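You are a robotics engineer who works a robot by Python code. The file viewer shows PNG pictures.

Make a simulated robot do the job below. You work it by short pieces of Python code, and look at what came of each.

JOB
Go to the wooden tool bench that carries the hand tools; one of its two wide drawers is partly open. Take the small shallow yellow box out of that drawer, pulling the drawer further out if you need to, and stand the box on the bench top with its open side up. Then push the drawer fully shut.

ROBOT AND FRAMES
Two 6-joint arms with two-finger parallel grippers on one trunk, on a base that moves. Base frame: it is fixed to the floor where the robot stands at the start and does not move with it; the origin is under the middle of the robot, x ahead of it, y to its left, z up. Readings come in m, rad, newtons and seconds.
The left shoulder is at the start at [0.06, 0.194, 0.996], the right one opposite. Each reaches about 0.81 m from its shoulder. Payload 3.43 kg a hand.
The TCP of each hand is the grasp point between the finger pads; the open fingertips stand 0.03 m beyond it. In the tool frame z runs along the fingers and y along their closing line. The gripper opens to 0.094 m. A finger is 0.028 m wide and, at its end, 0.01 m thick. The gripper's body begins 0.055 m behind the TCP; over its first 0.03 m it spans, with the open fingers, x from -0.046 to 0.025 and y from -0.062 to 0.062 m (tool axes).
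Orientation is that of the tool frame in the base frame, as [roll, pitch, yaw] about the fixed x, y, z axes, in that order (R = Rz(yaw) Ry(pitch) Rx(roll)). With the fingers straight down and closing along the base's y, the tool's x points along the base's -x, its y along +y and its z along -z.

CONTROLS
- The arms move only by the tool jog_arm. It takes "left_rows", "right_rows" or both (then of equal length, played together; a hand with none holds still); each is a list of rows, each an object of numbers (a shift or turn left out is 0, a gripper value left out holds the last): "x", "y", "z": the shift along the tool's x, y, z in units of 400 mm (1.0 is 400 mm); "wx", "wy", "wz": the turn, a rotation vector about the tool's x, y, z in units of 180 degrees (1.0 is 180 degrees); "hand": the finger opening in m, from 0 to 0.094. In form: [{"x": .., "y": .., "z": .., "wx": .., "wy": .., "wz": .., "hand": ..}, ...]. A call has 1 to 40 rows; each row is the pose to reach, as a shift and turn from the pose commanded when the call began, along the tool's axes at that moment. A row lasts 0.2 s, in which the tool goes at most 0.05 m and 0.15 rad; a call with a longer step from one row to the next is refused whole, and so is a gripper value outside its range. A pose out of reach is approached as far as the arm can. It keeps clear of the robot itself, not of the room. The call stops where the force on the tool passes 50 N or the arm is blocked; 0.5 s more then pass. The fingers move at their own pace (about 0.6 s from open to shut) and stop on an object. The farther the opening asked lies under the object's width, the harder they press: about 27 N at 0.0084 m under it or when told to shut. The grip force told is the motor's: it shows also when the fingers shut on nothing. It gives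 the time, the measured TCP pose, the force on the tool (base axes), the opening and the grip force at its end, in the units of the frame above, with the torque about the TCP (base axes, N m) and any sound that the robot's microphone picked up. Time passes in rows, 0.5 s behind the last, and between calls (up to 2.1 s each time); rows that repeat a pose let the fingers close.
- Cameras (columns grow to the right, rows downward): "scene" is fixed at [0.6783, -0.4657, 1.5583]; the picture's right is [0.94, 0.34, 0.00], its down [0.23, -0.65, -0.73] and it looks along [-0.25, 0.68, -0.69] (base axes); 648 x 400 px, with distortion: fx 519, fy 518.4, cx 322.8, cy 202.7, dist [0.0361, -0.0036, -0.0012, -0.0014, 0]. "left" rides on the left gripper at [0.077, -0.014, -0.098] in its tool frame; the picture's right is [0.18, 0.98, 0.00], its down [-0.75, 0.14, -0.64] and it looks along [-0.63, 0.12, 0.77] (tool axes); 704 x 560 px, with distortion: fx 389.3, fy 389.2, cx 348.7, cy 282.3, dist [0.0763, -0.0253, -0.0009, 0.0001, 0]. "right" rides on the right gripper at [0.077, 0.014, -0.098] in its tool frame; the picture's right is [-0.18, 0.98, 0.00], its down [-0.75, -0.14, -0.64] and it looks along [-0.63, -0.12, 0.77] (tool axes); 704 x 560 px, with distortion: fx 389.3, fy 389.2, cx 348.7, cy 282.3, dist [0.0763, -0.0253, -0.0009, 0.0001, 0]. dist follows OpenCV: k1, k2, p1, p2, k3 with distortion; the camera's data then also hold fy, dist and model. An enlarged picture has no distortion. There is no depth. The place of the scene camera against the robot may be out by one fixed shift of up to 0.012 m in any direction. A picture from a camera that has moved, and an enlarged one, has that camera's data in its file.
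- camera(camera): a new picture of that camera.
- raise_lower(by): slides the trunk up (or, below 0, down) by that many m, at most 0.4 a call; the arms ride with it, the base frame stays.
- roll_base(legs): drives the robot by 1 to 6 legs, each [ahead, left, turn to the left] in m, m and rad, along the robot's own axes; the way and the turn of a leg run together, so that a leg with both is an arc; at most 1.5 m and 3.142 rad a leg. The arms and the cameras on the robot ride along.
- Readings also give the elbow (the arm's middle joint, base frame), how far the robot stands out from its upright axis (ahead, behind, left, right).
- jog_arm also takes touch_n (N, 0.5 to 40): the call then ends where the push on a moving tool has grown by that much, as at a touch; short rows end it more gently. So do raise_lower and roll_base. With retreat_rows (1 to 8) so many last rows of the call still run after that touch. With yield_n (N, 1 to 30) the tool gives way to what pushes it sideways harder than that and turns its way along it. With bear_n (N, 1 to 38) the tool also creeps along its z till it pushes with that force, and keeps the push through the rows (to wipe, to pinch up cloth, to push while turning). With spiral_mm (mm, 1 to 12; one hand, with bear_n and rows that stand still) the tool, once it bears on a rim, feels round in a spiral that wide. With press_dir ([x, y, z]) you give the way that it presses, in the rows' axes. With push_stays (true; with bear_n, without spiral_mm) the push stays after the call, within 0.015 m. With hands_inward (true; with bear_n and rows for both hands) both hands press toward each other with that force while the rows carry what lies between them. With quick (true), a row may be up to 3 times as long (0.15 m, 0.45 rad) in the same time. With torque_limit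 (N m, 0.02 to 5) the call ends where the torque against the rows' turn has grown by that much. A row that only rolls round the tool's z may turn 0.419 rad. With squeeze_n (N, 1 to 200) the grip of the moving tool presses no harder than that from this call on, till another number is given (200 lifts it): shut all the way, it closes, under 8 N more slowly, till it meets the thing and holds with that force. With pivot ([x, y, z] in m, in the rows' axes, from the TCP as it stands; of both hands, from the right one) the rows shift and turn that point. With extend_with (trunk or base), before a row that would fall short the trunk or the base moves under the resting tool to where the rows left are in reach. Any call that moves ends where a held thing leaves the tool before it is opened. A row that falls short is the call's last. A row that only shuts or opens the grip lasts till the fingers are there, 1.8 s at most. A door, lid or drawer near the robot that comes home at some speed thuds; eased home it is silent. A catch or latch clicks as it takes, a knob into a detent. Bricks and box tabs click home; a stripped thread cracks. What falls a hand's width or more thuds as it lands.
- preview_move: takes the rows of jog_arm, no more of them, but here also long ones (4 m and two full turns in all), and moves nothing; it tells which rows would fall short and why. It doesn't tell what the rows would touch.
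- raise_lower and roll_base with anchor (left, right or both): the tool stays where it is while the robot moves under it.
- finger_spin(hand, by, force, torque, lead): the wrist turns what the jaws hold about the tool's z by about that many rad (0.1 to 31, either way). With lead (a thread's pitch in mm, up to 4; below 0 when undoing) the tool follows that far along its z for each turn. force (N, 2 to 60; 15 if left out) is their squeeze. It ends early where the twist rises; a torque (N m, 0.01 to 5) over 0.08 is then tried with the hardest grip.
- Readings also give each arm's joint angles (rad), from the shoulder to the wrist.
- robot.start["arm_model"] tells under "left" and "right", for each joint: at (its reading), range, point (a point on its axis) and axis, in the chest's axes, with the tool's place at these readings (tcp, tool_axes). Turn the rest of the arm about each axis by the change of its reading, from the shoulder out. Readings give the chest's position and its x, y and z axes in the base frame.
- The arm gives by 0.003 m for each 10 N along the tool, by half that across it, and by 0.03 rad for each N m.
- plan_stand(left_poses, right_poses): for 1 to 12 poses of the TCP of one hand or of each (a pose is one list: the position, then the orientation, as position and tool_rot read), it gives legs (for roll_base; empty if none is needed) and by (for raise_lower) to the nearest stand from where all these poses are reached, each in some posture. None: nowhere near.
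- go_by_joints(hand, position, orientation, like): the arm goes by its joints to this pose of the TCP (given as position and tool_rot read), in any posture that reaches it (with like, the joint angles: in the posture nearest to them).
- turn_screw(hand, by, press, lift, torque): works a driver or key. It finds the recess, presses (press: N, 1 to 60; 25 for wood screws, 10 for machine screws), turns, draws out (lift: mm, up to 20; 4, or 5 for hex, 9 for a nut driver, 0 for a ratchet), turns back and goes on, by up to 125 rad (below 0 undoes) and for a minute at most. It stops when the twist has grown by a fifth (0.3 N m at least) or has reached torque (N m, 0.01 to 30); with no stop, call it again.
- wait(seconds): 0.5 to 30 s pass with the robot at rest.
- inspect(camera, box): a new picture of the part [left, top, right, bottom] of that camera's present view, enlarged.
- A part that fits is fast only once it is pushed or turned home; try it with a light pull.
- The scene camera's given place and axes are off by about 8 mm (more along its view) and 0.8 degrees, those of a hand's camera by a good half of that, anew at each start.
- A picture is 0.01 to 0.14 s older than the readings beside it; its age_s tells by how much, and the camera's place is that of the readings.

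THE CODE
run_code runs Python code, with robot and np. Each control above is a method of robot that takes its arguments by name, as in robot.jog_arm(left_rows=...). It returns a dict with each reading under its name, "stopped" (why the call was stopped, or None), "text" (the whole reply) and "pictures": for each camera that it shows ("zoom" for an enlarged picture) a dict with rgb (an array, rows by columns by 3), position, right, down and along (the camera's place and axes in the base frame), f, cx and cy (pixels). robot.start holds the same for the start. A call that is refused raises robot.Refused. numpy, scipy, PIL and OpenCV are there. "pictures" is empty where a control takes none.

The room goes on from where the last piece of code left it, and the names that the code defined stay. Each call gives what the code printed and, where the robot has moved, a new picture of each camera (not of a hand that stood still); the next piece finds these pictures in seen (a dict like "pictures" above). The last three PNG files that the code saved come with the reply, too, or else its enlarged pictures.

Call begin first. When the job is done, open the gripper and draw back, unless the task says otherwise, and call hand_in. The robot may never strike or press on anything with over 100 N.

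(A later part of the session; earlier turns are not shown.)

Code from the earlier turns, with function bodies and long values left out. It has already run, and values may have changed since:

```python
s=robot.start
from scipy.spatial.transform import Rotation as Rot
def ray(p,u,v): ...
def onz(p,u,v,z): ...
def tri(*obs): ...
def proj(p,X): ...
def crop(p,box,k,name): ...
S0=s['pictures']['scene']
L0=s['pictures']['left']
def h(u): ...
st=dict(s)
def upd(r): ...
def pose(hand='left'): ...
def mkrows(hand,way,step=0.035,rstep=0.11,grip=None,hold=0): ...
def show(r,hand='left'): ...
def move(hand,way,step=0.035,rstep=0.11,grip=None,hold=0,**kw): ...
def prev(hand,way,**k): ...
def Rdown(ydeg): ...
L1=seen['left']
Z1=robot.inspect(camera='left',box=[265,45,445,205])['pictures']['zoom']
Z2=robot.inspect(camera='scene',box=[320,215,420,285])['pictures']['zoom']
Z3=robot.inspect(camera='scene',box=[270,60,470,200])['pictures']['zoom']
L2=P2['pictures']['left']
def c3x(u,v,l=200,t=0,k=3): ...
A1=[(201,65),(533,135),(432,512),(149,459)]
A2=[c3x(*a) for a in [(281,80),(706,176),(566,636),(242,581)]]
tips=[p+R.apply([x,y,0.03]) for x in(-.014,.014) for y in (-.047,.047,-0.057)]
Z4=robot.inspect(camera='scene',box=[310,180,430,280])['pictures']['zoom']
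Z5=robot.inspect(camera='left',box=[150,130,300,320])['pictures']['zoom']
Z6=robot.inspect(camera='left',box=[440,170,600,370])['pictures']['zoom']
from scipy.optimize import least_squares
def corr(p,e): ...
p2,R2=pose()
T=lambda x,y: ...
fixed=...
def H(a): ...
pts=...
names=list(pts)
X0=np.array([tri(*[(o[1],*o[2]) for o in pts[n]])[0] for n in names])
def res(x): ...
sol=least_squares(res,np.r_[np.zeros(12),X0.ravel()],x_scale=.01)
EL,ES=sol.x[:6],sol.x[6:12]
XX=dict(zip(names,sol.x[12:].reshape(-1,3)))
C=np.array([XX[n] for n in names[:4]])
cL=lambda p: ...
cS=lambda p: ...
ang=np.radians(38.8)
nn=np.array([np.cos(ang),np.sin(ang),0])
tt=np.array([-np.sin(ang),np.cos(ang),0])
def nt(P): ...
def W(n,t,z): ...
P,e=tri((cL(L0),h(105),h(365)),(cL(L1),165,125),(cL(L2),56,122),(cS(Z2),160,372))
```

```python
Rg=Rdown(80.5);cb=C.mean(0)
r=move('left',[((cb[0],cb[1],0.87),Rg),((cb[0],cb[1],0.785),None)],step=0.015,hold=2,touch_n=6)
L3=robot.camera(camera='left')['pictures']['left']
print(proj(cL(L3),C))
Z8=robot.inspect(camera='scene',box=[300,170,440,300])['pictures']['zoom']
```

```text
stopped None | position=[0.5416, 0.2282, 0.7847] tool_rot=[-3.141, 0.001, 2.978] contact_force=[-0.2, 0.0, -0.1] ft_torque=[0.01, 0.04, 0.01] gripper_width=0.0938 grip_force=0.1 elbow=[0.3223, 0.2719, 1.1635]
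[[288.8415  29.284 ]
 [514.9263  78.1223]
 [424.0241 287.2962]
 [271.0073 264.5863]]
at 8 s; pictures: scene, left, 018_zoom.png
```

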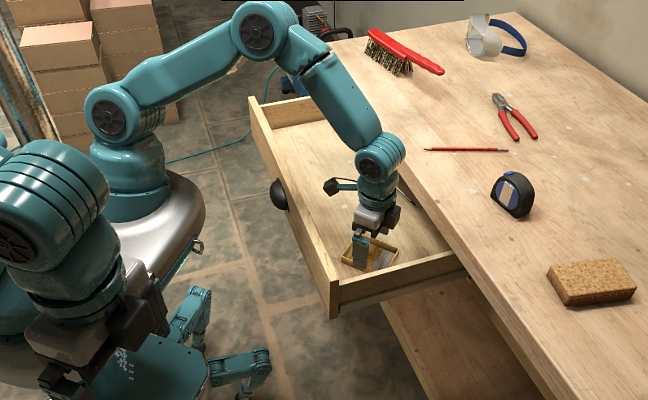

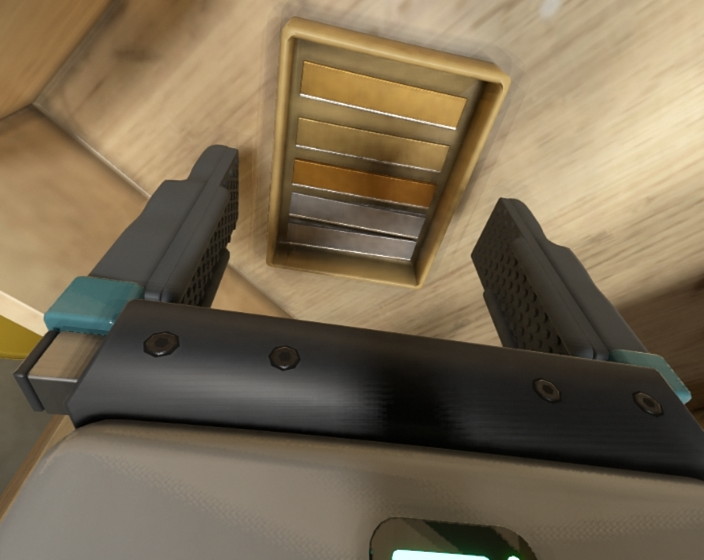

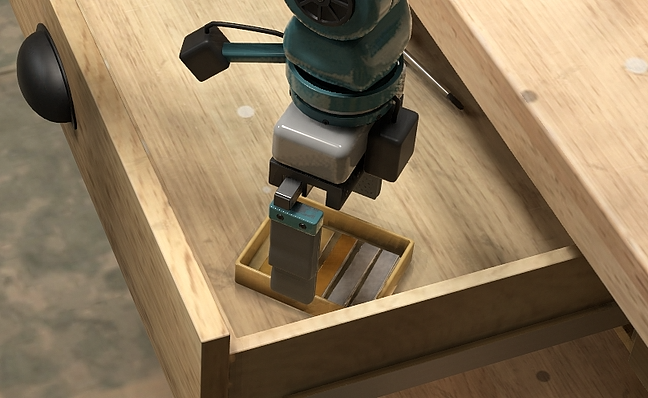

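```python
Cn=np.array([onz(cL(L3),*a,.7367) for a in [(283,32),(511,82),(422,288),(267,264)]]);print(Cn.mean(0))
cb=Cn.mean(0)
r=move('left',[((cb[0],cb[1],0.778),Rg),((cb[0],cb[1],0.742),None)],step=0.003,touch_n=3)
print(r['text'])
```

```text
[0.544  0.2253 0.7367]
stopped stopped in row 16 (left hand): the force on the tool changed by as much as was asked; the commanded pose now lies on the row's line, as far along as the tool got | position=[0.543, 0.2234, 0.7507] tool_rot=[3.142, -0.004, 2.971] contact_force=[-0.3, -0.1, 0.4] ft_torque=[0.01, -0.02, 0.0] gripper_width=0.0938 grip_force=0.0 elbow=[0.3387, 0.273, 1.143]
time_s: 12.1
left_position: [0.543, 0.2234, 0.7507]
left_tool_rot: [3.142, -0.004, 2.971]
left_contact_force: [-0.3, -0.1, 0.4]
left_ft_torque: [0.01, -0.02, 0.0]
left_gripper_width: 0.0938
left_grip_force: 0.0
left_joint angles: [0.084, 0.93, 0.0, 1.499, -0.522, 0.757, 0.14]
left_elbow: [0.3387, 0.273, 1.143]
right_position: [0.4106, -0.2841, 1.0935]
right_tool_rot: [-3.142, 0.0, -3.141]
right_contact_force: [0.0, 0.2, 0.5]
right_ft_torque: [0.02, -0.02, 0.0]
right_gripper_width: 0.0942
right_grip_force: 0.1
right_joint angles: [-0.056, 0.106, 0.0, 1.58, -0.351, 1.484, 0.093]
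right_elbow: [0.1323, -0.2948, 1.2926]
left joints allow a turn about the tool's z of: [3.142, -2.793]
trunk travel left (down, up): [-0.425, 0.165]
robot x, y, heading: [0.0001, 0.0006, 0.0]
stands out: [0.596, 0.309, 0.355, 0.359]
chest position: [0.0005, -0.0001, 0.9963]
chest axes: [[1.0, 0.0, 0.0004], [0.0, 1.0, 0.0001], [-0.0004, -0.0001, 1.0]]
stopped in row 16 (left hand): the force on the tool changed by as much as was asked; the commanded pose now lies on the row's line, as far along as the tool got
at 12 s; pictures: scene, left
```

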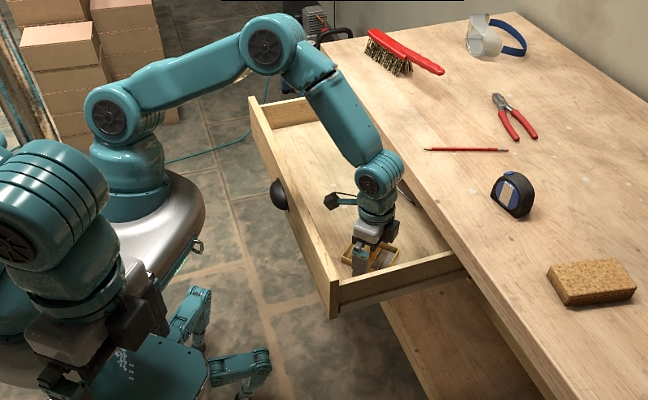

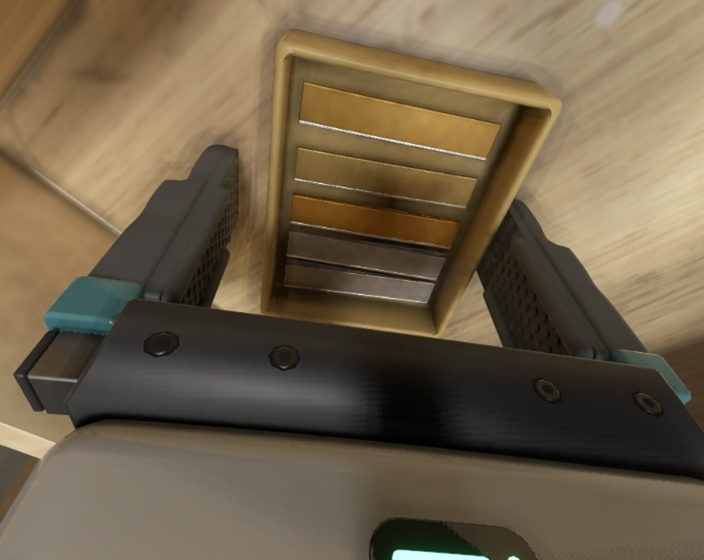

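```python
L4=seen['left'];p,R=pose()
for z in (.7367,.739,.741):
    Cn=np.array([onz(cL(L4),*a,z) for a in [(275,47),(563,108),(441,338),(260,310)]]);print(z,Cn.mean(0),R.inv().apply(Cn-p),np.linalg.norm(Cn[0]-Cn[1]))
r=move('left',[((0.5435,0.2252,0.7522),Rg)],hold=1)
r=upd(robot.jog_arm(left_rows=[dict(hand=0.0)]*6,squeeze_n=14));show(r)
```

```text
0.7367 [0.5437 0.2274 0.7367] [[ 0.0474 -0.0353  0.0142]
 [ 0.0475  0.0434  0.0142]
 [-0.0487  0.0434  0.0138]
 [-0.0464 -0.0351  0.0138]] 0.07869004995184964
0.739 [0.5422 0.2272 0.739 ] [[ 0.0479 -0.035   0.0119]
 [ 0.048   0.0421  0.0119]
 [-0.0463  0.0421  0.0115]
 [-0.0441 -0.0348  0.0115]] 0.07711272355055812
0.741 [0.5409 0.2269 0.741 ] [[ 0.0483 -0.0348  0.0099]
 [ 0.0484  0.041   0.0099]
 [-0.0442  0.041   0.0095]
 [-0.042  -0.0346  0.0095]] 0.07574113537552192
stopped None | position=[0.5438, 0.227, 0.7511] tool_rot=[3.142, -0.004, 2.973] contact_force=[-0.9, 0.0, -0.2] ft_torque=[-0.04, 0.01, 0.01] gripper_width=0.0938 grip_force=0.1 elbow=[0.3349, 0.2739, 1.1405]
stopped None | position=[0.5438, 0.2269, 0.7511] tool_rot=[3.142, -0.004, 2.973] contact_force=[-0.2, 0.0, -0.7] ft_torque=[0.0, 0.0, -0.01] gripper_width=0.0775 grip_force=13.4 elbow=[0.3349, 0.2739, 1.1405]
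at 15 s; pictures: scene, left
```

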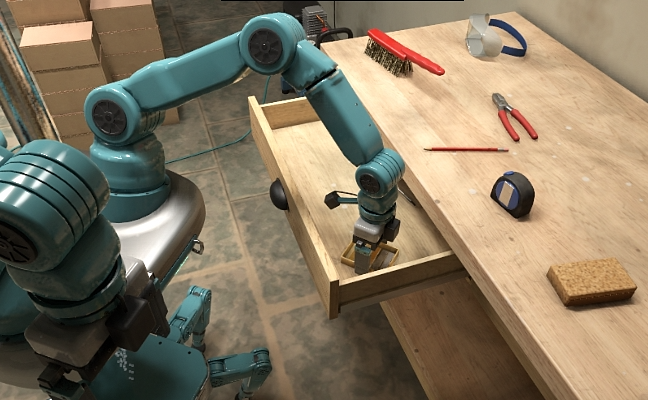

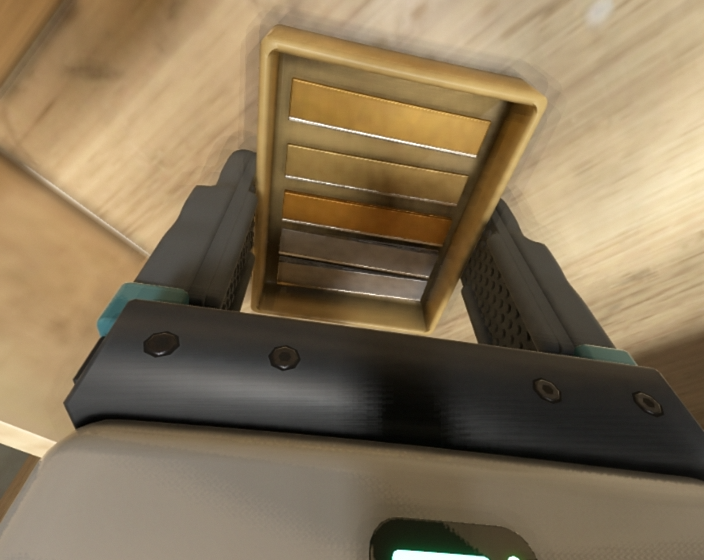

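```python
p,R=pose()
r=move('left',[((p[0],p[1],0.775),Rg)],step=0.005)
r=move('left',[((p[0],p[1],0.97),Rg)],step=0.014,hold=3)
for n,a in [('pencil a',(848,299)),('pencil b',(1018,300)),('tape',(1025,415)),('tape l',(982,395)),('cork',(1130,612)),('pliers h',(1033,282)),('pliers tip',(990,188)),('brush a',(730,108)),('brush b',(812,155)),('brush handle',(888,160))]:
    P=onz(cS(S0),*H(a),.878);print(n,P,nt(P))
```

```text
stopped None | position=[0.5457, 0.2261, 0.7759] tool_rot=[3.137, 0.003, 2.984] contact_force=[-0.3, 1.7, -0.8] ft_torque=[0.01, -0.02, 0.0] gripper_width=0.0775 grip_force=12.9 elbow=[0.3236, 0.2691, 1.1578]
stopped None | position=[0.5449, 0.2284, 0.9697] tool_rot=[3.141, -0.002, 2.973] contact_force=[0.4, 0.9, -0.3] ft_torque=[-0.02, 0.01, 0.02] gripper_width=0.0775 grip_force=13.6 elbow=[0.2693, 0.2656, 1.2281]
pencil a [0.596  0.4186 0.878 ] [ 0.7268 -0.0473  0.878 ]
pencil b [0.7639 0.4761 0.878 ] [ 0.8937 -0.1076  0.878 ]
tape [0.785  0.3024 0.878 ] [ 0.8013 -0.2562  0.878 ]
tape l [0.7445 0.3166 0.878 ] [ 0.7786 -0.2198  0.878 ]
cork [0.8792 0.1051 0.878 ] [ 0.7511 -0.469   0.878 ]
pliers h [0.7762 0.513  0.878 ] [ 0.9264 -0.0866  0.878 ]
pliers tip [0.7136 0.6844 0.878 ] [0.985  0.0863 0.878 ]
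brush a [0.3688 0.766  0.878 ] [0.7674 0.3659 0.878 ]
brush b [0.4971 0.687  0.878 ] [0.8179 0.224  0.878 ]
brush handle [0.5882 0.707  0.878 ] [0.9014 0.1824 0.878 ]
at 20 s; pictures: scene, left
```

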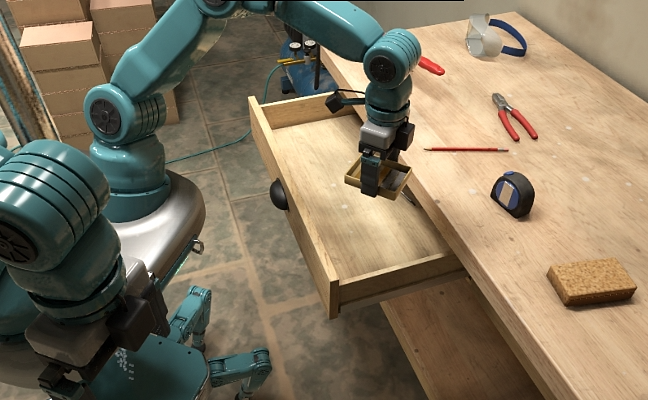

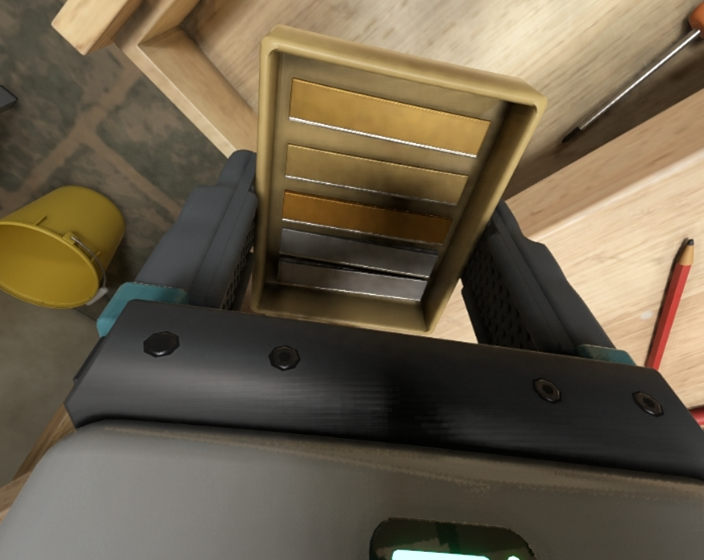

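```python
Rp=Rdown(122);Pp=W(0.785,0.04,0.99);print(Pp)
prev('left',[((0.545,0.25,1.0),None),(Pp,Rp),((Pp[0],Pp[1],0.90),None)])
r=move('left',[((0.545,0.25,1.0),None),(Pp,Rp)],step=0.016,rstep=0.05,hold=2)
```

```text
[0.5867 0.5231 0.99  ]
left hand would fall short: row 8, 9, 10, 11, 12, 13 (row 8: the arm is stretched; short by 0.012 m and 0.035 rad; no clear posture reaches the last pose from here; it does with the base 0.1 m ahead and 0.0 to the left; it does with the tool turned by [0.506, -0.122, 0.0] rad about the base axes; with extend_with the robot looks for a place from which the rows are in reach)
stopped None | position=[0.5722, 0.4437, 0.9901] tool_rot=[-3.137, 0.003, -2.792] contact_force=[0.3, 0.2, -0.8] ft_torque=[0.0, 0.04, 0.0] gripper_width=0.0775 grip_force=12.8 elbow=[0.3334, 0.3227, 1.0925]
at 23 s; pictures: scene, left
```

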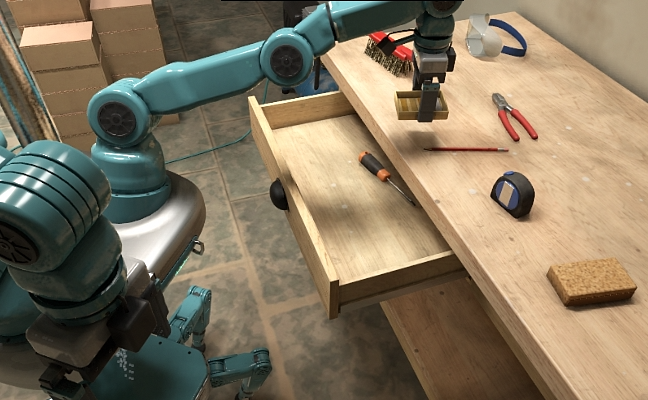

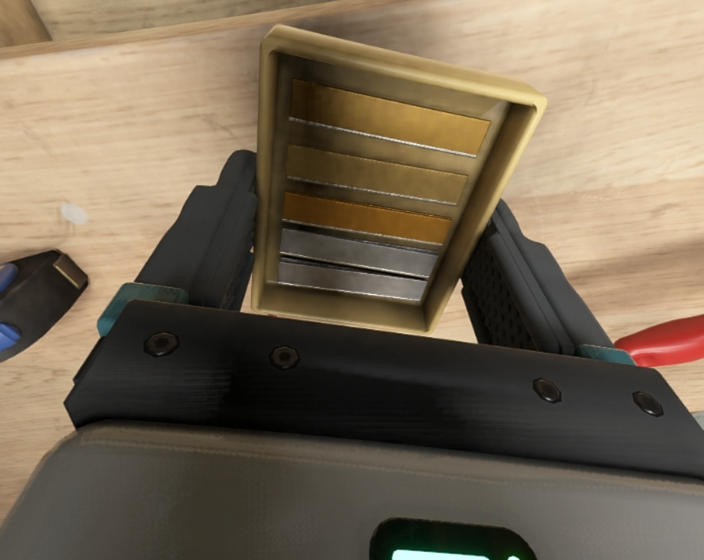

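```python
print(r['text'])
for n,a,zs in [('chest',(410,420),(.7,.8,.85)),('chest hook',(408,495),(.7,.75,.8)),('leg1',(420,580),(.1,.2,.3)),('leg2',(540,705),(.1,.2,.3)),('shelf edge',(762,606),(.15,.25,.35))]:
    print(n,[(onz(cS(S0),*H(a),z)[:2],nt(onz(cS(S0),*H(a),z))) for z in zs])
def tolist(P,R): return [float(v) for v in P]+[float(v) for v in R.as_euler('xyz')]
q=robot.plan_stand(left_poses=[tolist(Pp,Rp),tolist([Pp[0],Pp[1],0.90],Rp)]);print(q)
```

```text
time_s: 23.4
left_position: [0.5722, 0.4437, 0.9901]
left_tool_rot: [-3.137, 0.003, -2.792]
left_contact_force: [0.3, 0.2, -0.8]
left_ft_torque: [0.0, 0.04, 0.0]
left_gripper_width: 0.0775
left_grip_force: 12.8
left_joint angles: [0.314, 1.023, 0.0, 0.159, -0.34, 1.829, -0.075]
left_elbow: [0.3334, 0.3227, 1.0925]
left hand out of reach, approached as far as the arm can: row 16 (row 16: the arm is stretched; short by 0.004 m and 0.0 rad)
right_position: [0.4113, -0.2841, 1.0934]
right_tool_rot: [-3.142, 0.0, -3.141]
right_contact_force: [1.0, -0.6, -0.1]
right_ft_torque: [-0.03, -0.02, 0.0]
right_gripper_width: 0.0942
right_grip_force: 0.0
right_joint angles: [-0.058, 0.106, 0.0, 1.573, -0.351, 1.489, 0.091]
right_elbow: [0.1265, -0.2959, 1.291]
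left joints allow a turn about the tool's z of: [2.967, -2.967]
trunk travel left (down, up): [-0.425, 0.165]
robot x, y, heading: [0.0001, 0.0006, 0.0]
stands out: [0.621, 0.309, 0.5, 0.359]
chest position: [0.0007, 0.0004, 0.9951]
chest axes: [[1.0, 0.0001, -0.0002], [-0.0001, 1.0, 0.0001], [0.0002, -0.0001, 1.0]]
chest [(array([0.1402, 0.2543]), array([0.2686, 0.1103, 0.7   ])), (array([0.2023, 0.1707]), array([0.2646, 0.0063, 0.8   ])), (array([0.2333, 0.1289]), array([ 0.2626, -0.0457,  0.85  ]))]
chest hook [(array([0.1933, 0.1515]), array([ 0.2456, -0.0031,  0.7   ])), (array([0.2213, 0.1157]), array([ 0.2449, -0.0485,  0.75  ])), (array([0.2492, 0.0799]), array([ 0.2443, -0.0939,  0.8   ]))]
leg1 [(array([-0.0303,  0.4179]), array([0.2383, 0.3447, 0.1   ])), (array([0.0179, 0.3575]), array([0.238 , 0.2674, 0.2   ])), (array([0.0661, 0.2971]), array([0.2377, 0.1901, 0.3   ]))]
leg2 [(array([0.2565, 0.2685]), array([0.3682, 0.0485, 0.1   ])), (array([0.2851, 0.2184]), array([ 0.359 , -0.0084,  0.2   ])), (array([0.3136, 0.1682]), array([ 0.3498, -0.0654,  0.3   ]))]
shelf edge [(array([0.5395, 0.5253]), array([0.7496, 0.0714, 0.15  ])), (array([0.5489, 0.4551]), array([0.713 , 0.0107, 0.25  ])), (array([0.5584, 0.385 ]), array([ 0.6764, -0.0499,  0.35  ]))]
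{'stopped': None, 'text': 'legs: [[0.15, 0.075, 0.0]]\nby: 0.1', 'legs': [[0.15, 0.075, 0.0]], 'by': 0.1, 'pictures': {}}
at 23 s; pictures: scene
```

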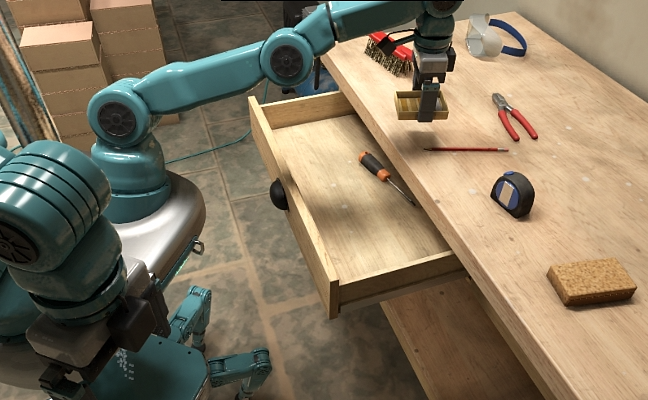

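```python
r=upd(robot.roll_base(legs=[[0.035,0.085,0.0]]));show(r);print(r['robot x, y, heading'])
Pp=W(0.785,0.04,0.97)
q=prev('left',[(Pp,Rp),((Pp[0],Pp[1],0.90),None)])
if 'every row is in reach' in q['text']:
    r=move('left',[(Pp,Rp)],step=0.012,rstep=0.05,hold=2)
```

```text
stopped None | position=[0.604, 0.5281, 0.9916] tool_rot=[-3.137, 0.002, -2.79] contact_force=[0.5, 0.2, -0.6] ft_torque=[0.03, -0.04, -0.02] gripper_width=0.0775 grip_force=13.6 elbow=[0.3691, 0.4078, 1.0842]
[0.036, 0.0819, 0.003]
left hand would fall short: row 1, 2, 3, 4 (row 1: joint 3 at its end (1 is at the shoulder); short by 0.011 m and 0.07 rad; another posture of the arm reaches the last pose; with extend_with the robot looks for a place from which the rows are in reach)
at 26 s; pictures: scene, right, left
```

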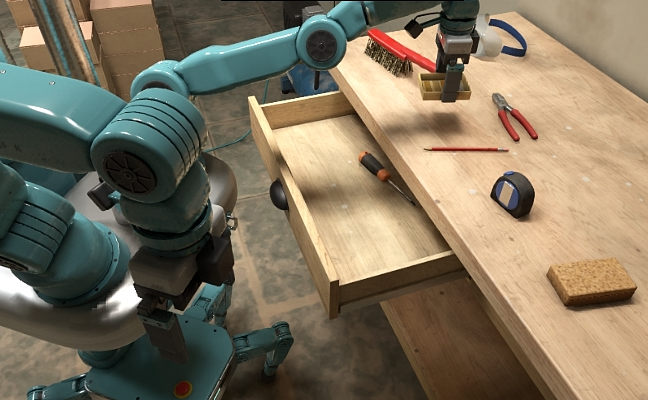

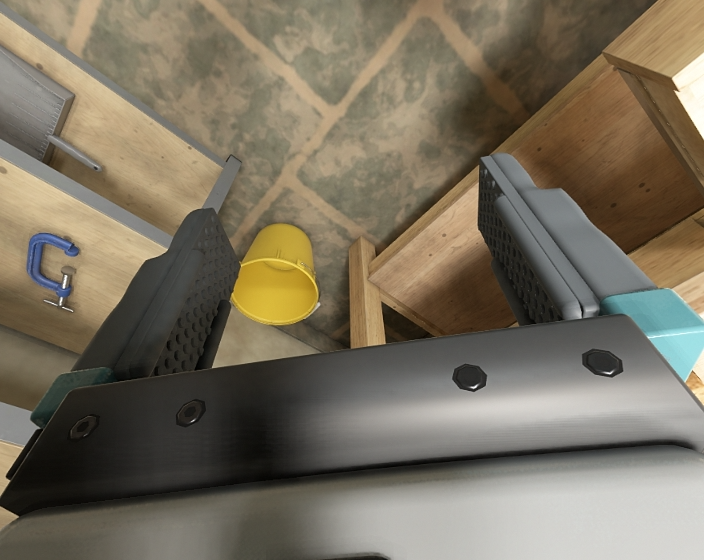

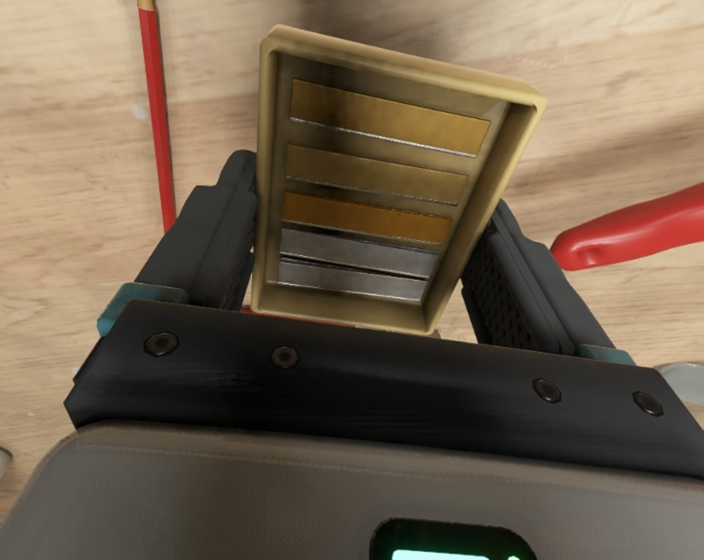

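```python
AM=s['arm_model']
def fk(q,hand='left',pts=False):
    m=AM[hand];Rr=np.eye(3);t=np.zeros(3);js=[]
    for i in range(7):
        ax=np.array(m['axis'][i],float);pt=np.array(m['point'][i],float)
        js.append(Rr@pt+t)
        if np.linalg.norm(ax)<.5: continue
        Ri=Rot.from_rotvec(ax/np.linalg.norm(ax)*(q[i]-m['at'][i])).as_matrix()
        t=t+Rr@(pt-Ri@pt);Rr=Rr@Ri
    Cc=np.array(st['chest axes']).T;c=np.array(st['chest position'])
    P=c+Cc@(Rr@np.array(m['tcp'])+t);Q=Rot.from_matrix(Cc@Rr@np.array(m['tool_axes']).T)
    return (P,Q,np.array([c+Cc@j for j in js])) if pts else (P,Q)
def ik(P,Q,q0,hand='left'):
    rg=np.array(AM[hand]['range']);idx=[0,1,3,4,5,6]
    def f(x):
        q=np.zeros(7);q[idx]=x;a,b=fk(q,hand);return np.r_[a-P,0.3*(b.inv()*Q).as_rotvec()]
    so=least_squares(f,np.clip(np.array(q0)[idx],rg[idx,0]+1e-4,rg[idx,1]-1e-4),bounds=(rg[idx,0],rg[idx,1]));q=np.zeros(7);q[idx]=so.x;return q,np.linalg.norm(so.fun)
q0=np.array(st['left_joint angles']);print(q0,fk(q0)[0],pose()[0],st['chest position'])
Pq=W(0.785,0.04,1.0)
q1,e=ik(Pq,Rp,[.3,.7,0,.8,-.34,1.5,0]);print(q1,e)
for a in np.linspace(0,1,6):
    P,Q=fk(q0+(q1-q0)*a);print(P,np.degrees(np.arccos(-Q.as_matrix()[2,2])).round(2))
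print(ik(W(0.785,0.04,.905),Rp,q1))
print('brush handle end',[ (nt(x[0]),x[1]) for x in [tri((cL(seen['left']),552,250),(cS(S0),h(888),h(144)))]])
```

```text
[ 0.312  1.044  0.     0.115 -0.342  1.85  -0.082] [0.6042 0.527  0.992 ] [0.604  0.5281 0.9916] [0.0327, 0.0833, 0.9946]
[ 0.3093  0.7659  0.      0.6597 -0.3324  1.6045  0.218 ] 2.6520788694106886e-11
[0.6042 0.527  0.992 ] 0.39
[0.6036 0.528  0.9949] 0.26
[0.6015 0.5281 0.9971] 0.19
[0.598  0.5273 0.9987] 0.14
[0.5931 0.5256 0.9997] 0.09
[0.5867 0.5231 1.    ] 0.0
(array([ 0.3678,  0.7699,  0.    ,  0.9704, -0.3392,  1.2881,  0.2664]), np.float64(1.2273993307495614e-08))
brush handle end [(array([0.8469, 0.1131, 0.947 ]), [0.0026, 0.0026])]
at 26 s; pictures: none, as the robot has not moved
```

```python
Pq=W(0.78,0.033,1.0)
q1,e=ik(Pq,Rp,q1)
r=upd(robot.go_by_joints(hand='left',position=[float(v) for v in Pq],orientation=[float(v) for v in Rp.as_euler('xyz')],like=[float(v) for v in q1]));show(r);print(r['left_joint angles'])
q=prev('left',[((Pq[0],Pq[1],0.895),Rp)])
if 'every row is in reach' in q['text']:
    r=move('left',[((Pq[0],Pq[1],0.93),Rp)],step=0.01,hold=3,touch_n=5);print(r['left_joint angles'])
```

```text
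stopped None | position=[0.5877, 0.5136, 1.0001] tool_rot=[3.138, 0.0, -2.584] contact_force=[-0.5, 0.6, -0.6] ft_torque=[0.0, 0.03, 0.01] gripper_width=0.0775 grip_force=13.5 elbow=[0.3255, 0.418, 1.1706]
[0.29, 0.74, 0.0, 0.717, -0.339, 1.581, 0.246]
every row is in reach
stopped None | position=[0.5864, 0.5166, 0.9304] tool_rot=[-3.136, 0.0, -2.586] contact_force=[0.2, -0.1, 0.2] ft_torque=[-0.01, -0.02, 0.0] gripper_width=0.0775 grip_force=13.7 elbow=[0.319, 0.4294, 1.1657]
[0.34, 0.735, 0.0, 0.96, -0.333, 1.34, 0.274]
at 31 s; pictures: scene, left
```

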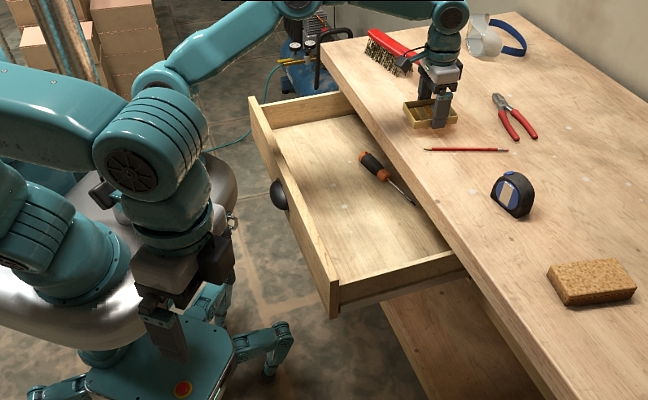

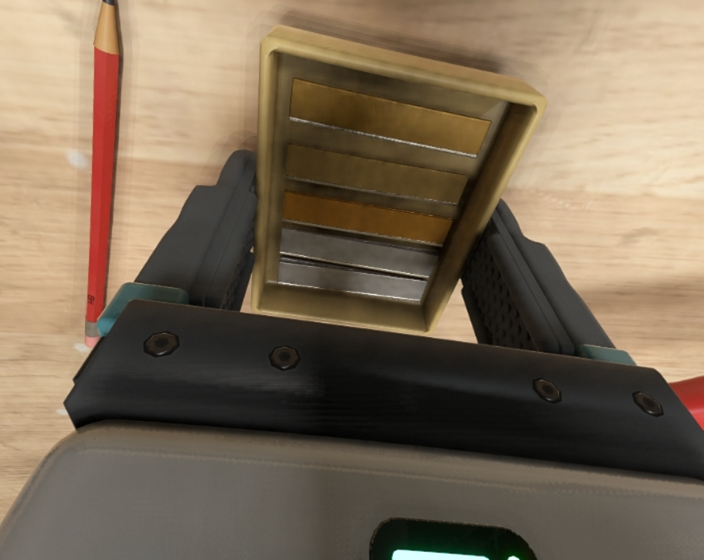

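```python
p,R=pose()
r=move('left',[((p[0],p[1],0.89),Rp)],step=0.002,touch_n=3)
r=upd(robot.wait(seconds=0.6));show(r)
Z=robot.inspect(camera='scene',box=[380,60,500,160])
```

```text
stopped stopped in row 12 (left hand): the force on the tool changed by as much as was asked; the commanded pose now lies on the row's line, as far along as the tool got | position=[0.5871, 0.5152, 0.9129] tool_rot=[-3.138, -0.002, -2.586] contact_force=[0.5, 0.1, 0.9] ft_torque=[0.05, 0.07, 0.0] gripper_width=0.0775 grip_force=13.1 elbow=[0.3221, 0.4281, 1.1645]
stopped None | position=[0.5871, 0.5152, 0.9129] tool_rot=[-3.138, -0.002, -2.586] contact_force=[0.9, 1.0, 0.3] ft_torque=[0.04, 0.04, 0.01] gripper_width=0.0775 grip_force=13.3 elbow=[0.3221, 0.4281, 1.1645]
at 35 s; pictures: scene, left, 042_zoom.png
```

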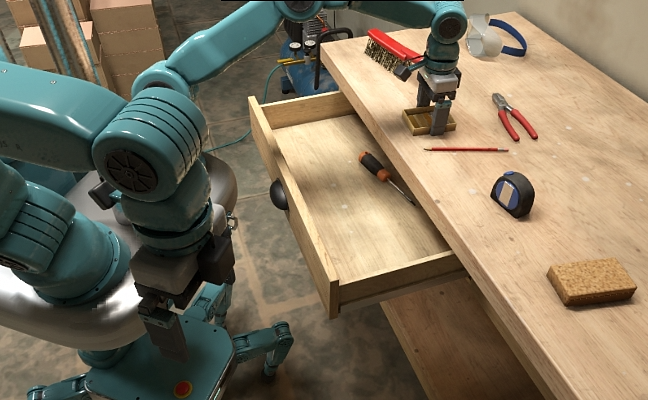

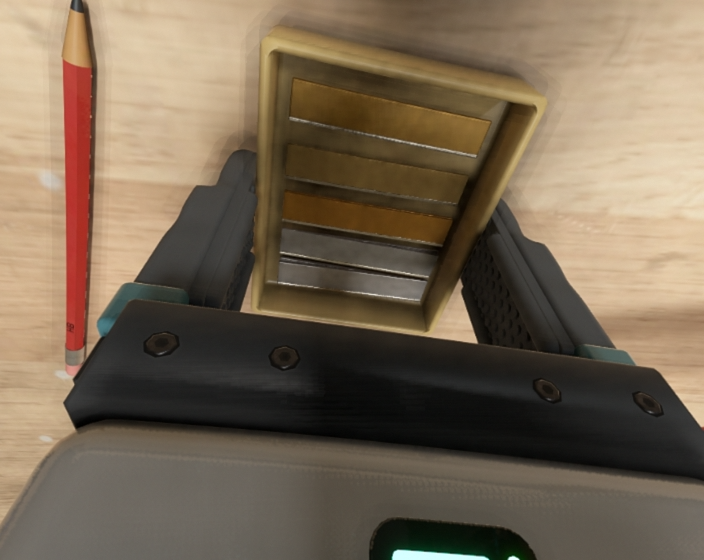

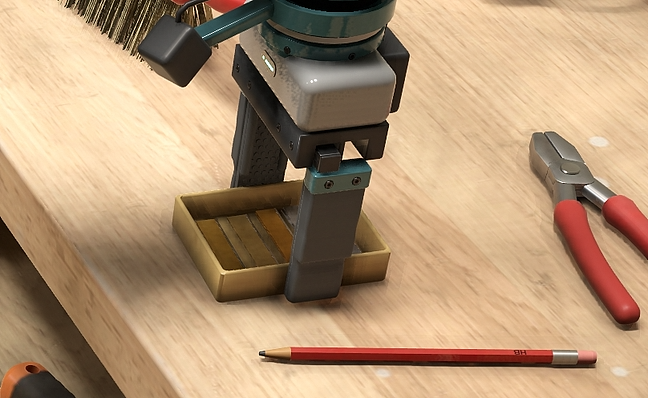

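```python
r=upd(robot.jog_arm(left_rows=[dict(z=0.001/0.4)]*4));show(r)
if r['left_contact_force'][2]>1.2:
    r=upd(robot.jog_arm(left_rows=[dict(z=-0.0007/0.4)]*2+[dict(z=-0.0007/0.4,hand=0.086)]*2+[dict(z=-0.0007/0.4,hand=0.094)]*3));show(r)
    p,R=pose()
    r=move('left',[((p[0],p[1],0.95),Rp)],step=0.008)
    r=move('left',[(W(0.73,0.033,1.0),Rp)],step=0.015,hold=2);print(r['left_joint angles'])
```

```text
stopped None | position=[0.5871, 0.5152, 0.9129] tool_rot=[-3.138, -0.002, -2.586] contact_force=[0.5, -0.3, 0.8] ft_torque=[0.01, 0.04, 0.0] gripper_width=0.0775 grip_force=13.7 elbow=[0.3221, 0.4281, 1.1645]
at 35 s; pictures: scene
```

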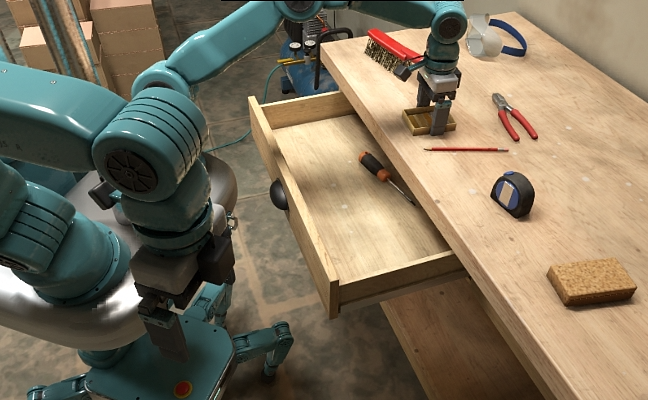

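```python
r=upd(robot.jog_arm(left_rows=[dict(z=0.0015/0.4)]*5));show(r)
```

```text
stopped None | position=[0.587, 0.5154, 0.9123] tool_rot=[3.141, -0.004, -2.584] contact_force=[0.6, -0.4, 3.7] ft_torque=[0.08, 0.13, -0.02] gripper_width=0.0775 grip_force=13.5 elbow=[0.3221, 0.4281, 1.1645]
at 37 s; pictures: scene
```

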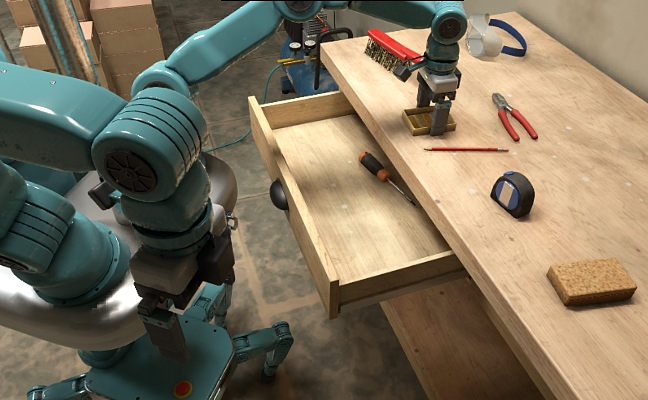

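```python
e=-0.0014/0.4
r=upd(robot.jog_arm(left_rows=[dict(z=e)]*2+[dict(z=e,hand=0.085)]*2+[dict(z=e,hand=0.094)]*3));show(r)
p,R=pose()
r=move('left',[((p[0],p[1],0.955),Rp)],step=0.008)
r=move('left',[(W(0.72,0.033,1.0),Rp)],step=0.015,hold=2);print(r['left_joint angles'])
```

```text
stopped None | position=[0.5875, 0.5133, 0.9107] tool_rot=[-3.14, -0.004, -2.579] contact_force=[0.4, 1.0, 0.9] ft_torque=[-0.03, 0.01, 0.0] gripper_width=0.0937 grip_force=0.1 elbow=[0.3205, 0.4254, 1.1611]
stopped None | position=[0.5868, 0.5149, 0.9554] tool_rot=[-3.14, 0.005, -2.582] contact_force=[-0.1, -0.2, -0.9] ft_torque=[0.01, 0.0, 0.0] gripper_width=0.0937 grip_force=0.1 elbow=[0.3193, 0.4243, 1.1725]
stopped None | position=[0.5402, 0.4773, 0.9999] tool_rot=[-3.141, -0.002, -2.589] contact_force=[0.4, 1.1, 0.0] ft_torque=[0.0, 0.04, -0.02] gripper_width=0.0937 grip_force=0.0 elbow=[0.2662, 0.4157, 1.2285]
[0.248, 0.476, 0.0, 1.225, -0.347, 1.363, 0.361]
at 42 s; pictures: scene, left
```

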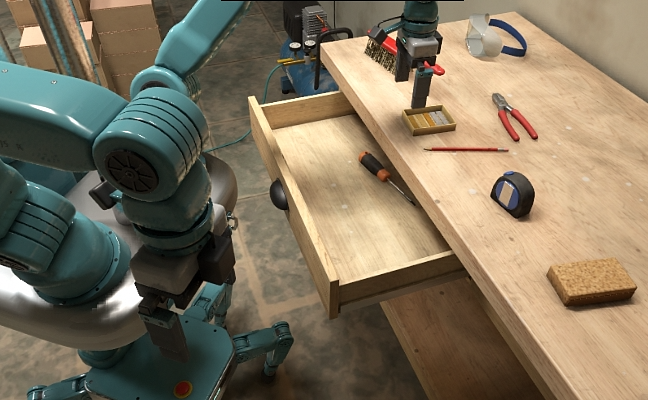

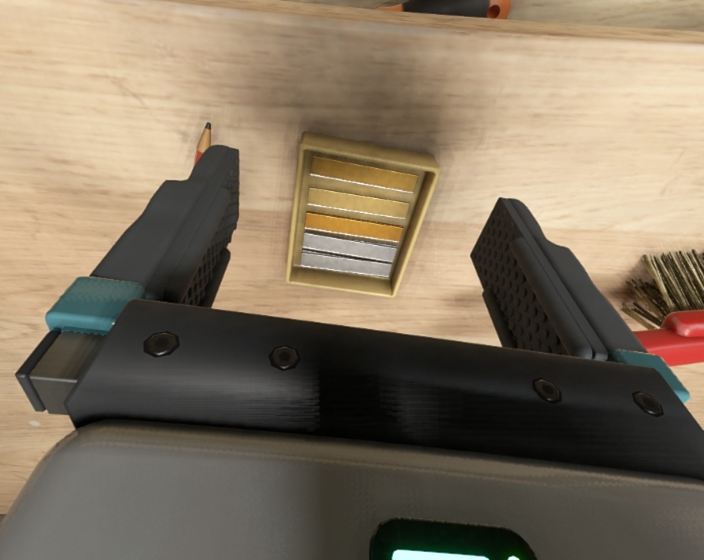

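```python
r=upd(robot.roll_base(legs=[[-0.05,-0.09,0.0]]));show(r);print(r['robot x, y, heading'])
def Rtilt(th):
    a=np.radians(th);z=nn*np.cos(a)+np.array([0,0,-np.sin(a)]);y=tt;return Rot.from_matrix(np.stack([np.cross(y,z),y,z],1))
def tcp_for_tip(n,t,z,th): return W(n,t,z)-0.03*Rtilt(th).as_matrix()[:,2]
T0=-0.05
wayA=[(W(0.40,T0,0.97),Rtilt(90)),(W(0.40,T0,0.81),None),(W(0.56,T0,0.81),None)]
wayB=[(W(0.53,T0,0.81),None),(tcp_for_tip(0.54,T0,0.77,30),Rtilt(30)),(tcp_for_tip(0.71,T0,0.77,30),None)]
prev('left',wayA+wayB,step=0.05,rstep=0.2)
q=np.array(st['left_joint angles'])
for P,Q in [(wayA[0][0],Rtilt(90)),(wayA[1][0],Rtilt(90)),(wayA[2][0],Rtilt(90)),(tcp_for_tip(0.54,T0,0.77,60),Rtilt(60)),(tcp_for_tip(0.54,T0,0.77,45),Rtilt(45)),(wayB[1][0],Rtilt(30)),(wayB[2][0],Rtilt(30))]:
    q,e=ik(P,Q,q);print(q,round(e,4),[nt(j) for j in fk(q,pts=True)[2][[3,5]]])
```

```text
stopped None | position=[0.4898, 0.3873, 0.9992] tool_rot=[-3.141, -0.002, -2.588] contact_force=[-0.1, -1.4, 0.0] ft_torque=[0.01, -0.01, -0.01] gripper_width=0.0937 grip_force=0.2 elbow=[0.2174, 0.3249, 1.2289]
[-0.018, -0.007, 0.004]
every row is in reach
[-0.1344  0.0653  0.      2.1385 -0.408   1.0258  1.0392] 0.0 [array([0.2575, 0.1648, 1.2933]), array([ 0.3999, -0.0499,  1.175 ])]
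[ 0.0471  0.4275  0.      2.3342 -0.7975  0.4984  1.3584] 0.0 [array([0.3426, 0.0973, 1.2504]), array([ 0.3999, -0.0499,  1.015 ])]
[ 0.249   0.6305  0.      1.7313 -0.5047  0.7568  0.7934] 0.0 [array([0.3967, 0.0918, 1.1985]), array([ 0.5599, -0.0499,  1.015 ])]
[ 0.13    0.5675  0.      2.2609 -1.9654  0.618   2.3401] 0.0 [array([0.3754, 0.0818, 1.2202]), array([ 0.4225, -0.0499,  0.9735])]
[ 0.0917  0.6794  0.      2.3949 -2.33    0.9849  2.7678] 0.0 [array([0.3886, 0.0545, 1.1994]), array([ 0.3739, -0.0499,  0.9362])]
[ 0.0813  0.8768  0.      2.4435 -2.4598  1.4196  2.9759] 0.0 [array([0.4098, 0.017 , 1.1531]), array([ 0.3365, -0.0499,  0.8875])]
[ 0.3041  0.8693  0.      1.8957 -2.5632  0.9562  2.6475] 0.0 [array([0.4344, 0.0679, 1.1351]), array([ 0.5065, -0.0499,  0.8875])]
at 44 s; pictures: scene, right, left
```

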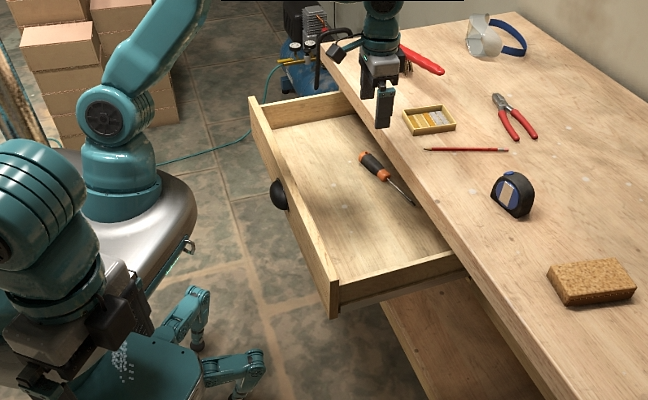

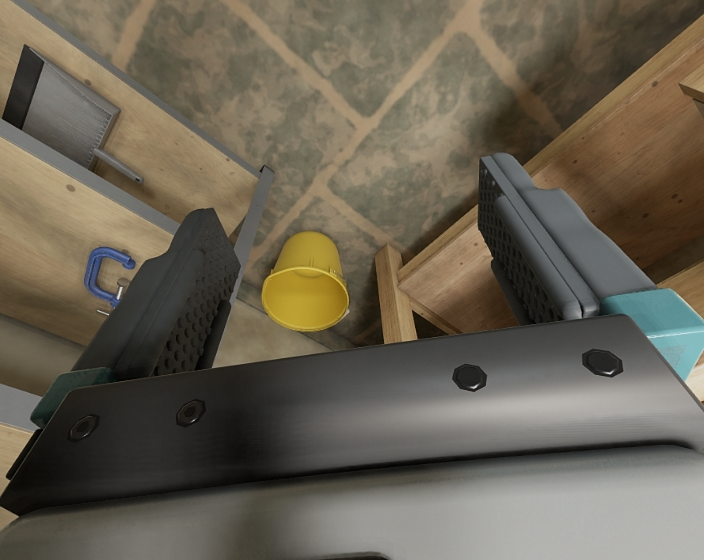

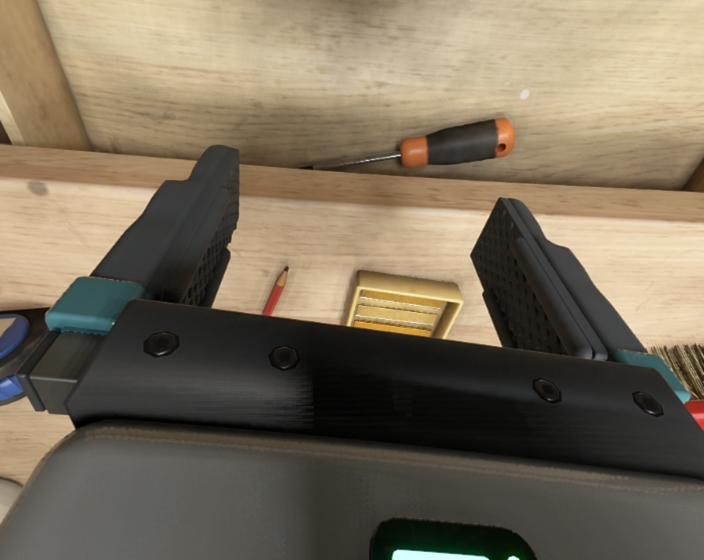

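```python
T0=-0.04
r=move('left',[(W(0.395,T0,0.93),Rtilt(90))],step=0.022,grip=0.0,hold=2)
L5=robot.camera(camera='left')['pictures']['left']
```

```text
stopped None | position=[0.3321, 0.2164, 0.9308] tool_rot=[3.139, 0.003, -2.467] contact_force=[0.2, 0.3, -0.4] ft_torque=[-0.01, -0.03, 0.0] gripper_width=0.0224 grip_force=1.2 elbow=[0.1087, 0.2915, 1.2908]
at 47 s; pictures: scene, left
```

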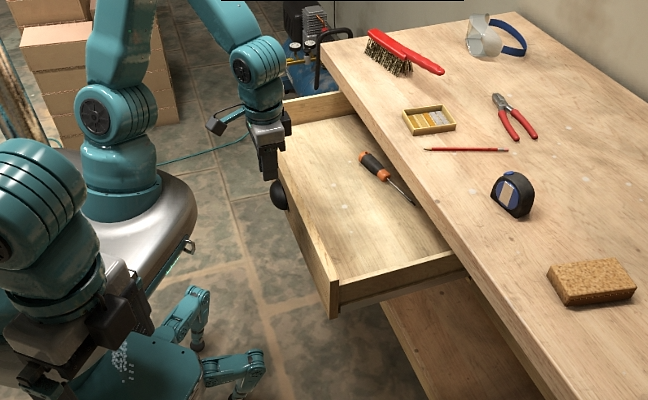

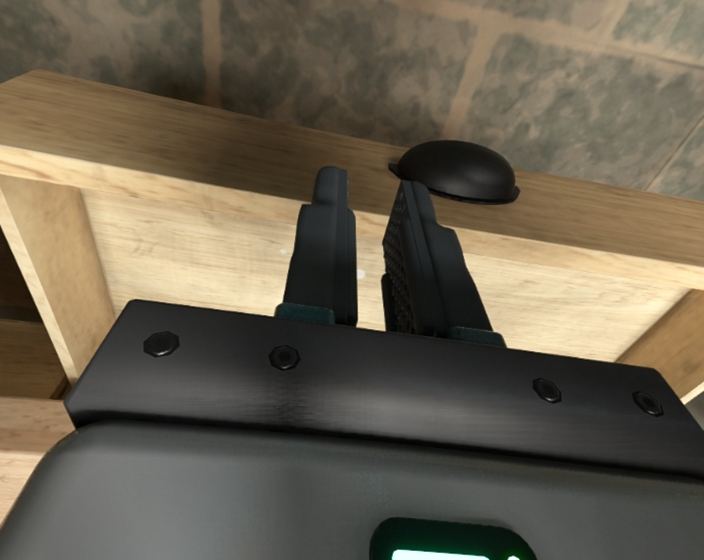

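```python
def onn(p,u,v,n):
    o,w=ray(p,u,v);return o+w*(n-o@nn)/(w@nn)
c5=cL(L5)
print('top edge',[nt(onz(c5,*a,.822)) for a in [(0,146),(270,193),(704,263)]])
print('pull',[nt(onn(c5,*a,.44)) for a in [(388,168),(520,190),(460,203)]])
print('bottom',[nt(onn(c5,*a,.44)) for a in [(35,70),(704,205)]])
r=upd(robot.jog_arm(left_rows=[dict(hand=0.0)]*3));show(r)
r=move('left',[(W(0.40,T0,0.86),Rtilt(90)),(W(0.40,T0,0.812),Rtilt(90))],step=0.012,touch_n=5,hold=1)
```

```text
top edge [array([ 0.4403, -0.2216,  0.822 ]), array([ 0.4396, -0.0837,  0.822 ]), array([0.44  , 0.2001, 0.822 ])]
pull [array([ 0.44  , -0.0067,  0.7558]), array([0.44  , 0.0977, 0.7544]), array([0.44  , 0.0409, 0.7921])]
bottom [array([ 0.44  , -0.2664,  0.7061]), array([0.44  , 0.2754, 0.7234])]
stopped None | position=[0.3324, 0.2165, 0.9309] tool_rot=[3.141, 0.003, -2.464] contact_force=[-1.0, 0.5, -0.3] ft_torque=[-0.02, -0.01, 0.0] gripper_width=0.0 grip_force=21.3 elbow=[0.1082, 0.2924, 1.2916]
stopped None | position=[0.3373, 0.2183, 0.811] tool_rot=[3.141, 0.003, -2.464] contact_force=[0.7, 1.1, 1.0] ft_torque=[0.01, -0.03, 0.01] gripper_width=0.0 grip_force=20.9 elbow=[0.1983, 0.2936, 1.2542]
at 54 s; pictures: scene, left
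```

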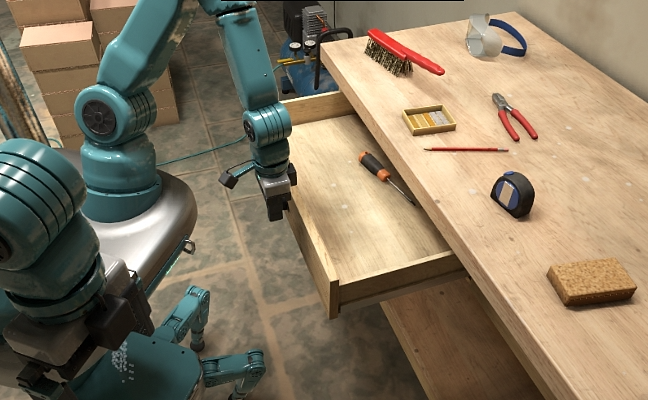

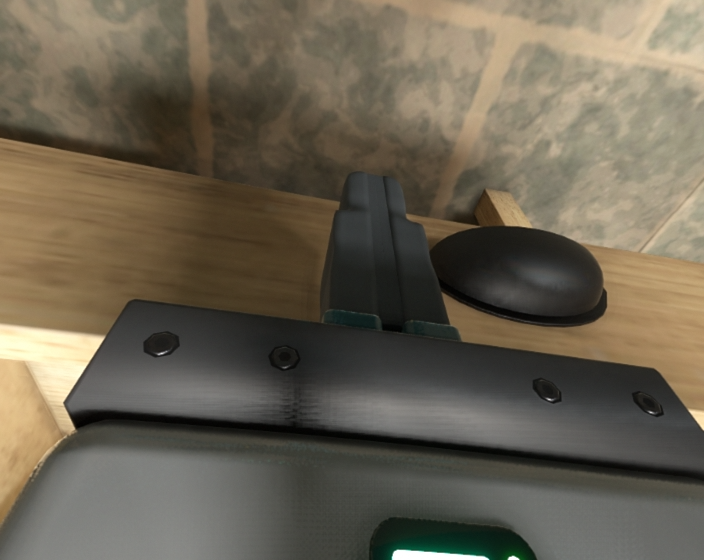

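```python
r=move('left',[(W(0.47,T0,0.812),Rtilt(90))],step=0.005,touch_n=25)
if not r['stopped']:
    r=move('left',[(W(0.57,T0,0.812),Rtilt(90))],step=0.005,touch_n=20)
print(nt(pose()[0]))
```

```text
stopped None | position=[0.3919, 0.2634, 0.812] tool_rot=[3.141, 0.003, -2.466] contact_force=[0.5, -1.0, 1.0] ft_torque=[0.02, 0.01, 0.0] gripper_width=0.0 grip_force=20.5 elbow=[0.2177, 0.3142, 1.2353]
stopped None | position=[0.4674, 0.3272, 0.8108] tool_rot=[3.139, -0.008, -2.466] contact_force=[0.6, 0.5, 1.0] ft_torque=[-0.02, -0.02, -0.03] gripper_width=0.0 grip_force=20.9 elbow=[0.2502, 0.3279, 1.1957]
[ 0.5693 -0.0379  0.8108]
at 62 s; pictures: scene, left
```

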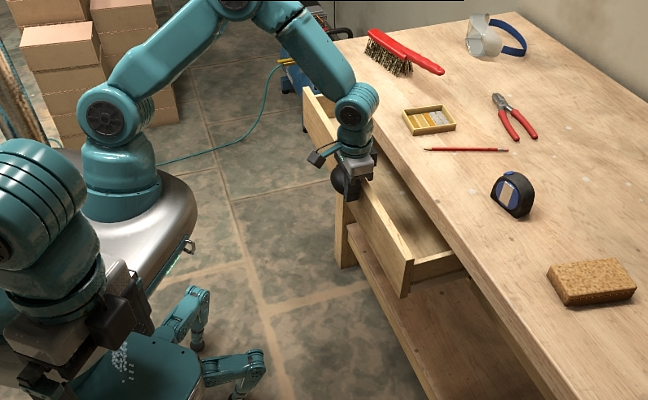

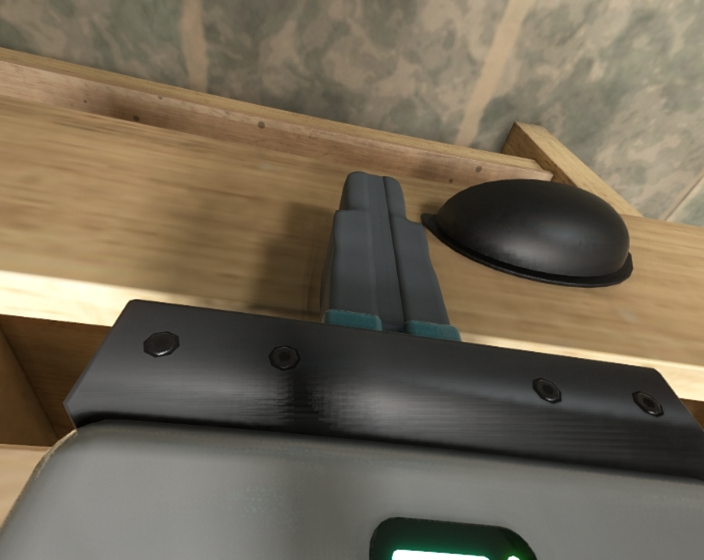

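```python
TH=33
way=[(W(0.54,T0,0.812),Rtilt(90))]+[(tcp_for_tip(0.55,T0,0.782-0.017*(90-a)/(90-TH),a),Rtilt(a)) for a in (75,60,45,TH)]
q=prev('left',way+[(tcp_for_tip(0.72,T0,0.765,TH),None)],step=0.03,rstep=0.09)
if 'every row is in reach' in q['text']:
    r=move('left',way,step=0.012,rstep=0.05,hold=3);print(r['left_joint angles'],nt(pose()[0]))
```

```text
every row is in reach
stopped None | position=[0.4348, 0.2974, 0.7816] tool_rot=[-3.13, 0.998, -2.455] contact_force=[0.8, -0.4, 0.0] ft_torque=[-0.02, -0.01, 0.02] gripper_width=0.0 grip_force=21.3 elbow=[0.2996, 0.2876, 1.1578]
[0.134, 0.836, 0.0, 2.429, -2.499, 1.33, 2.939] [ 0.5252 -0.0407  0.7816]
at 68 s; pictures: scene, left
```

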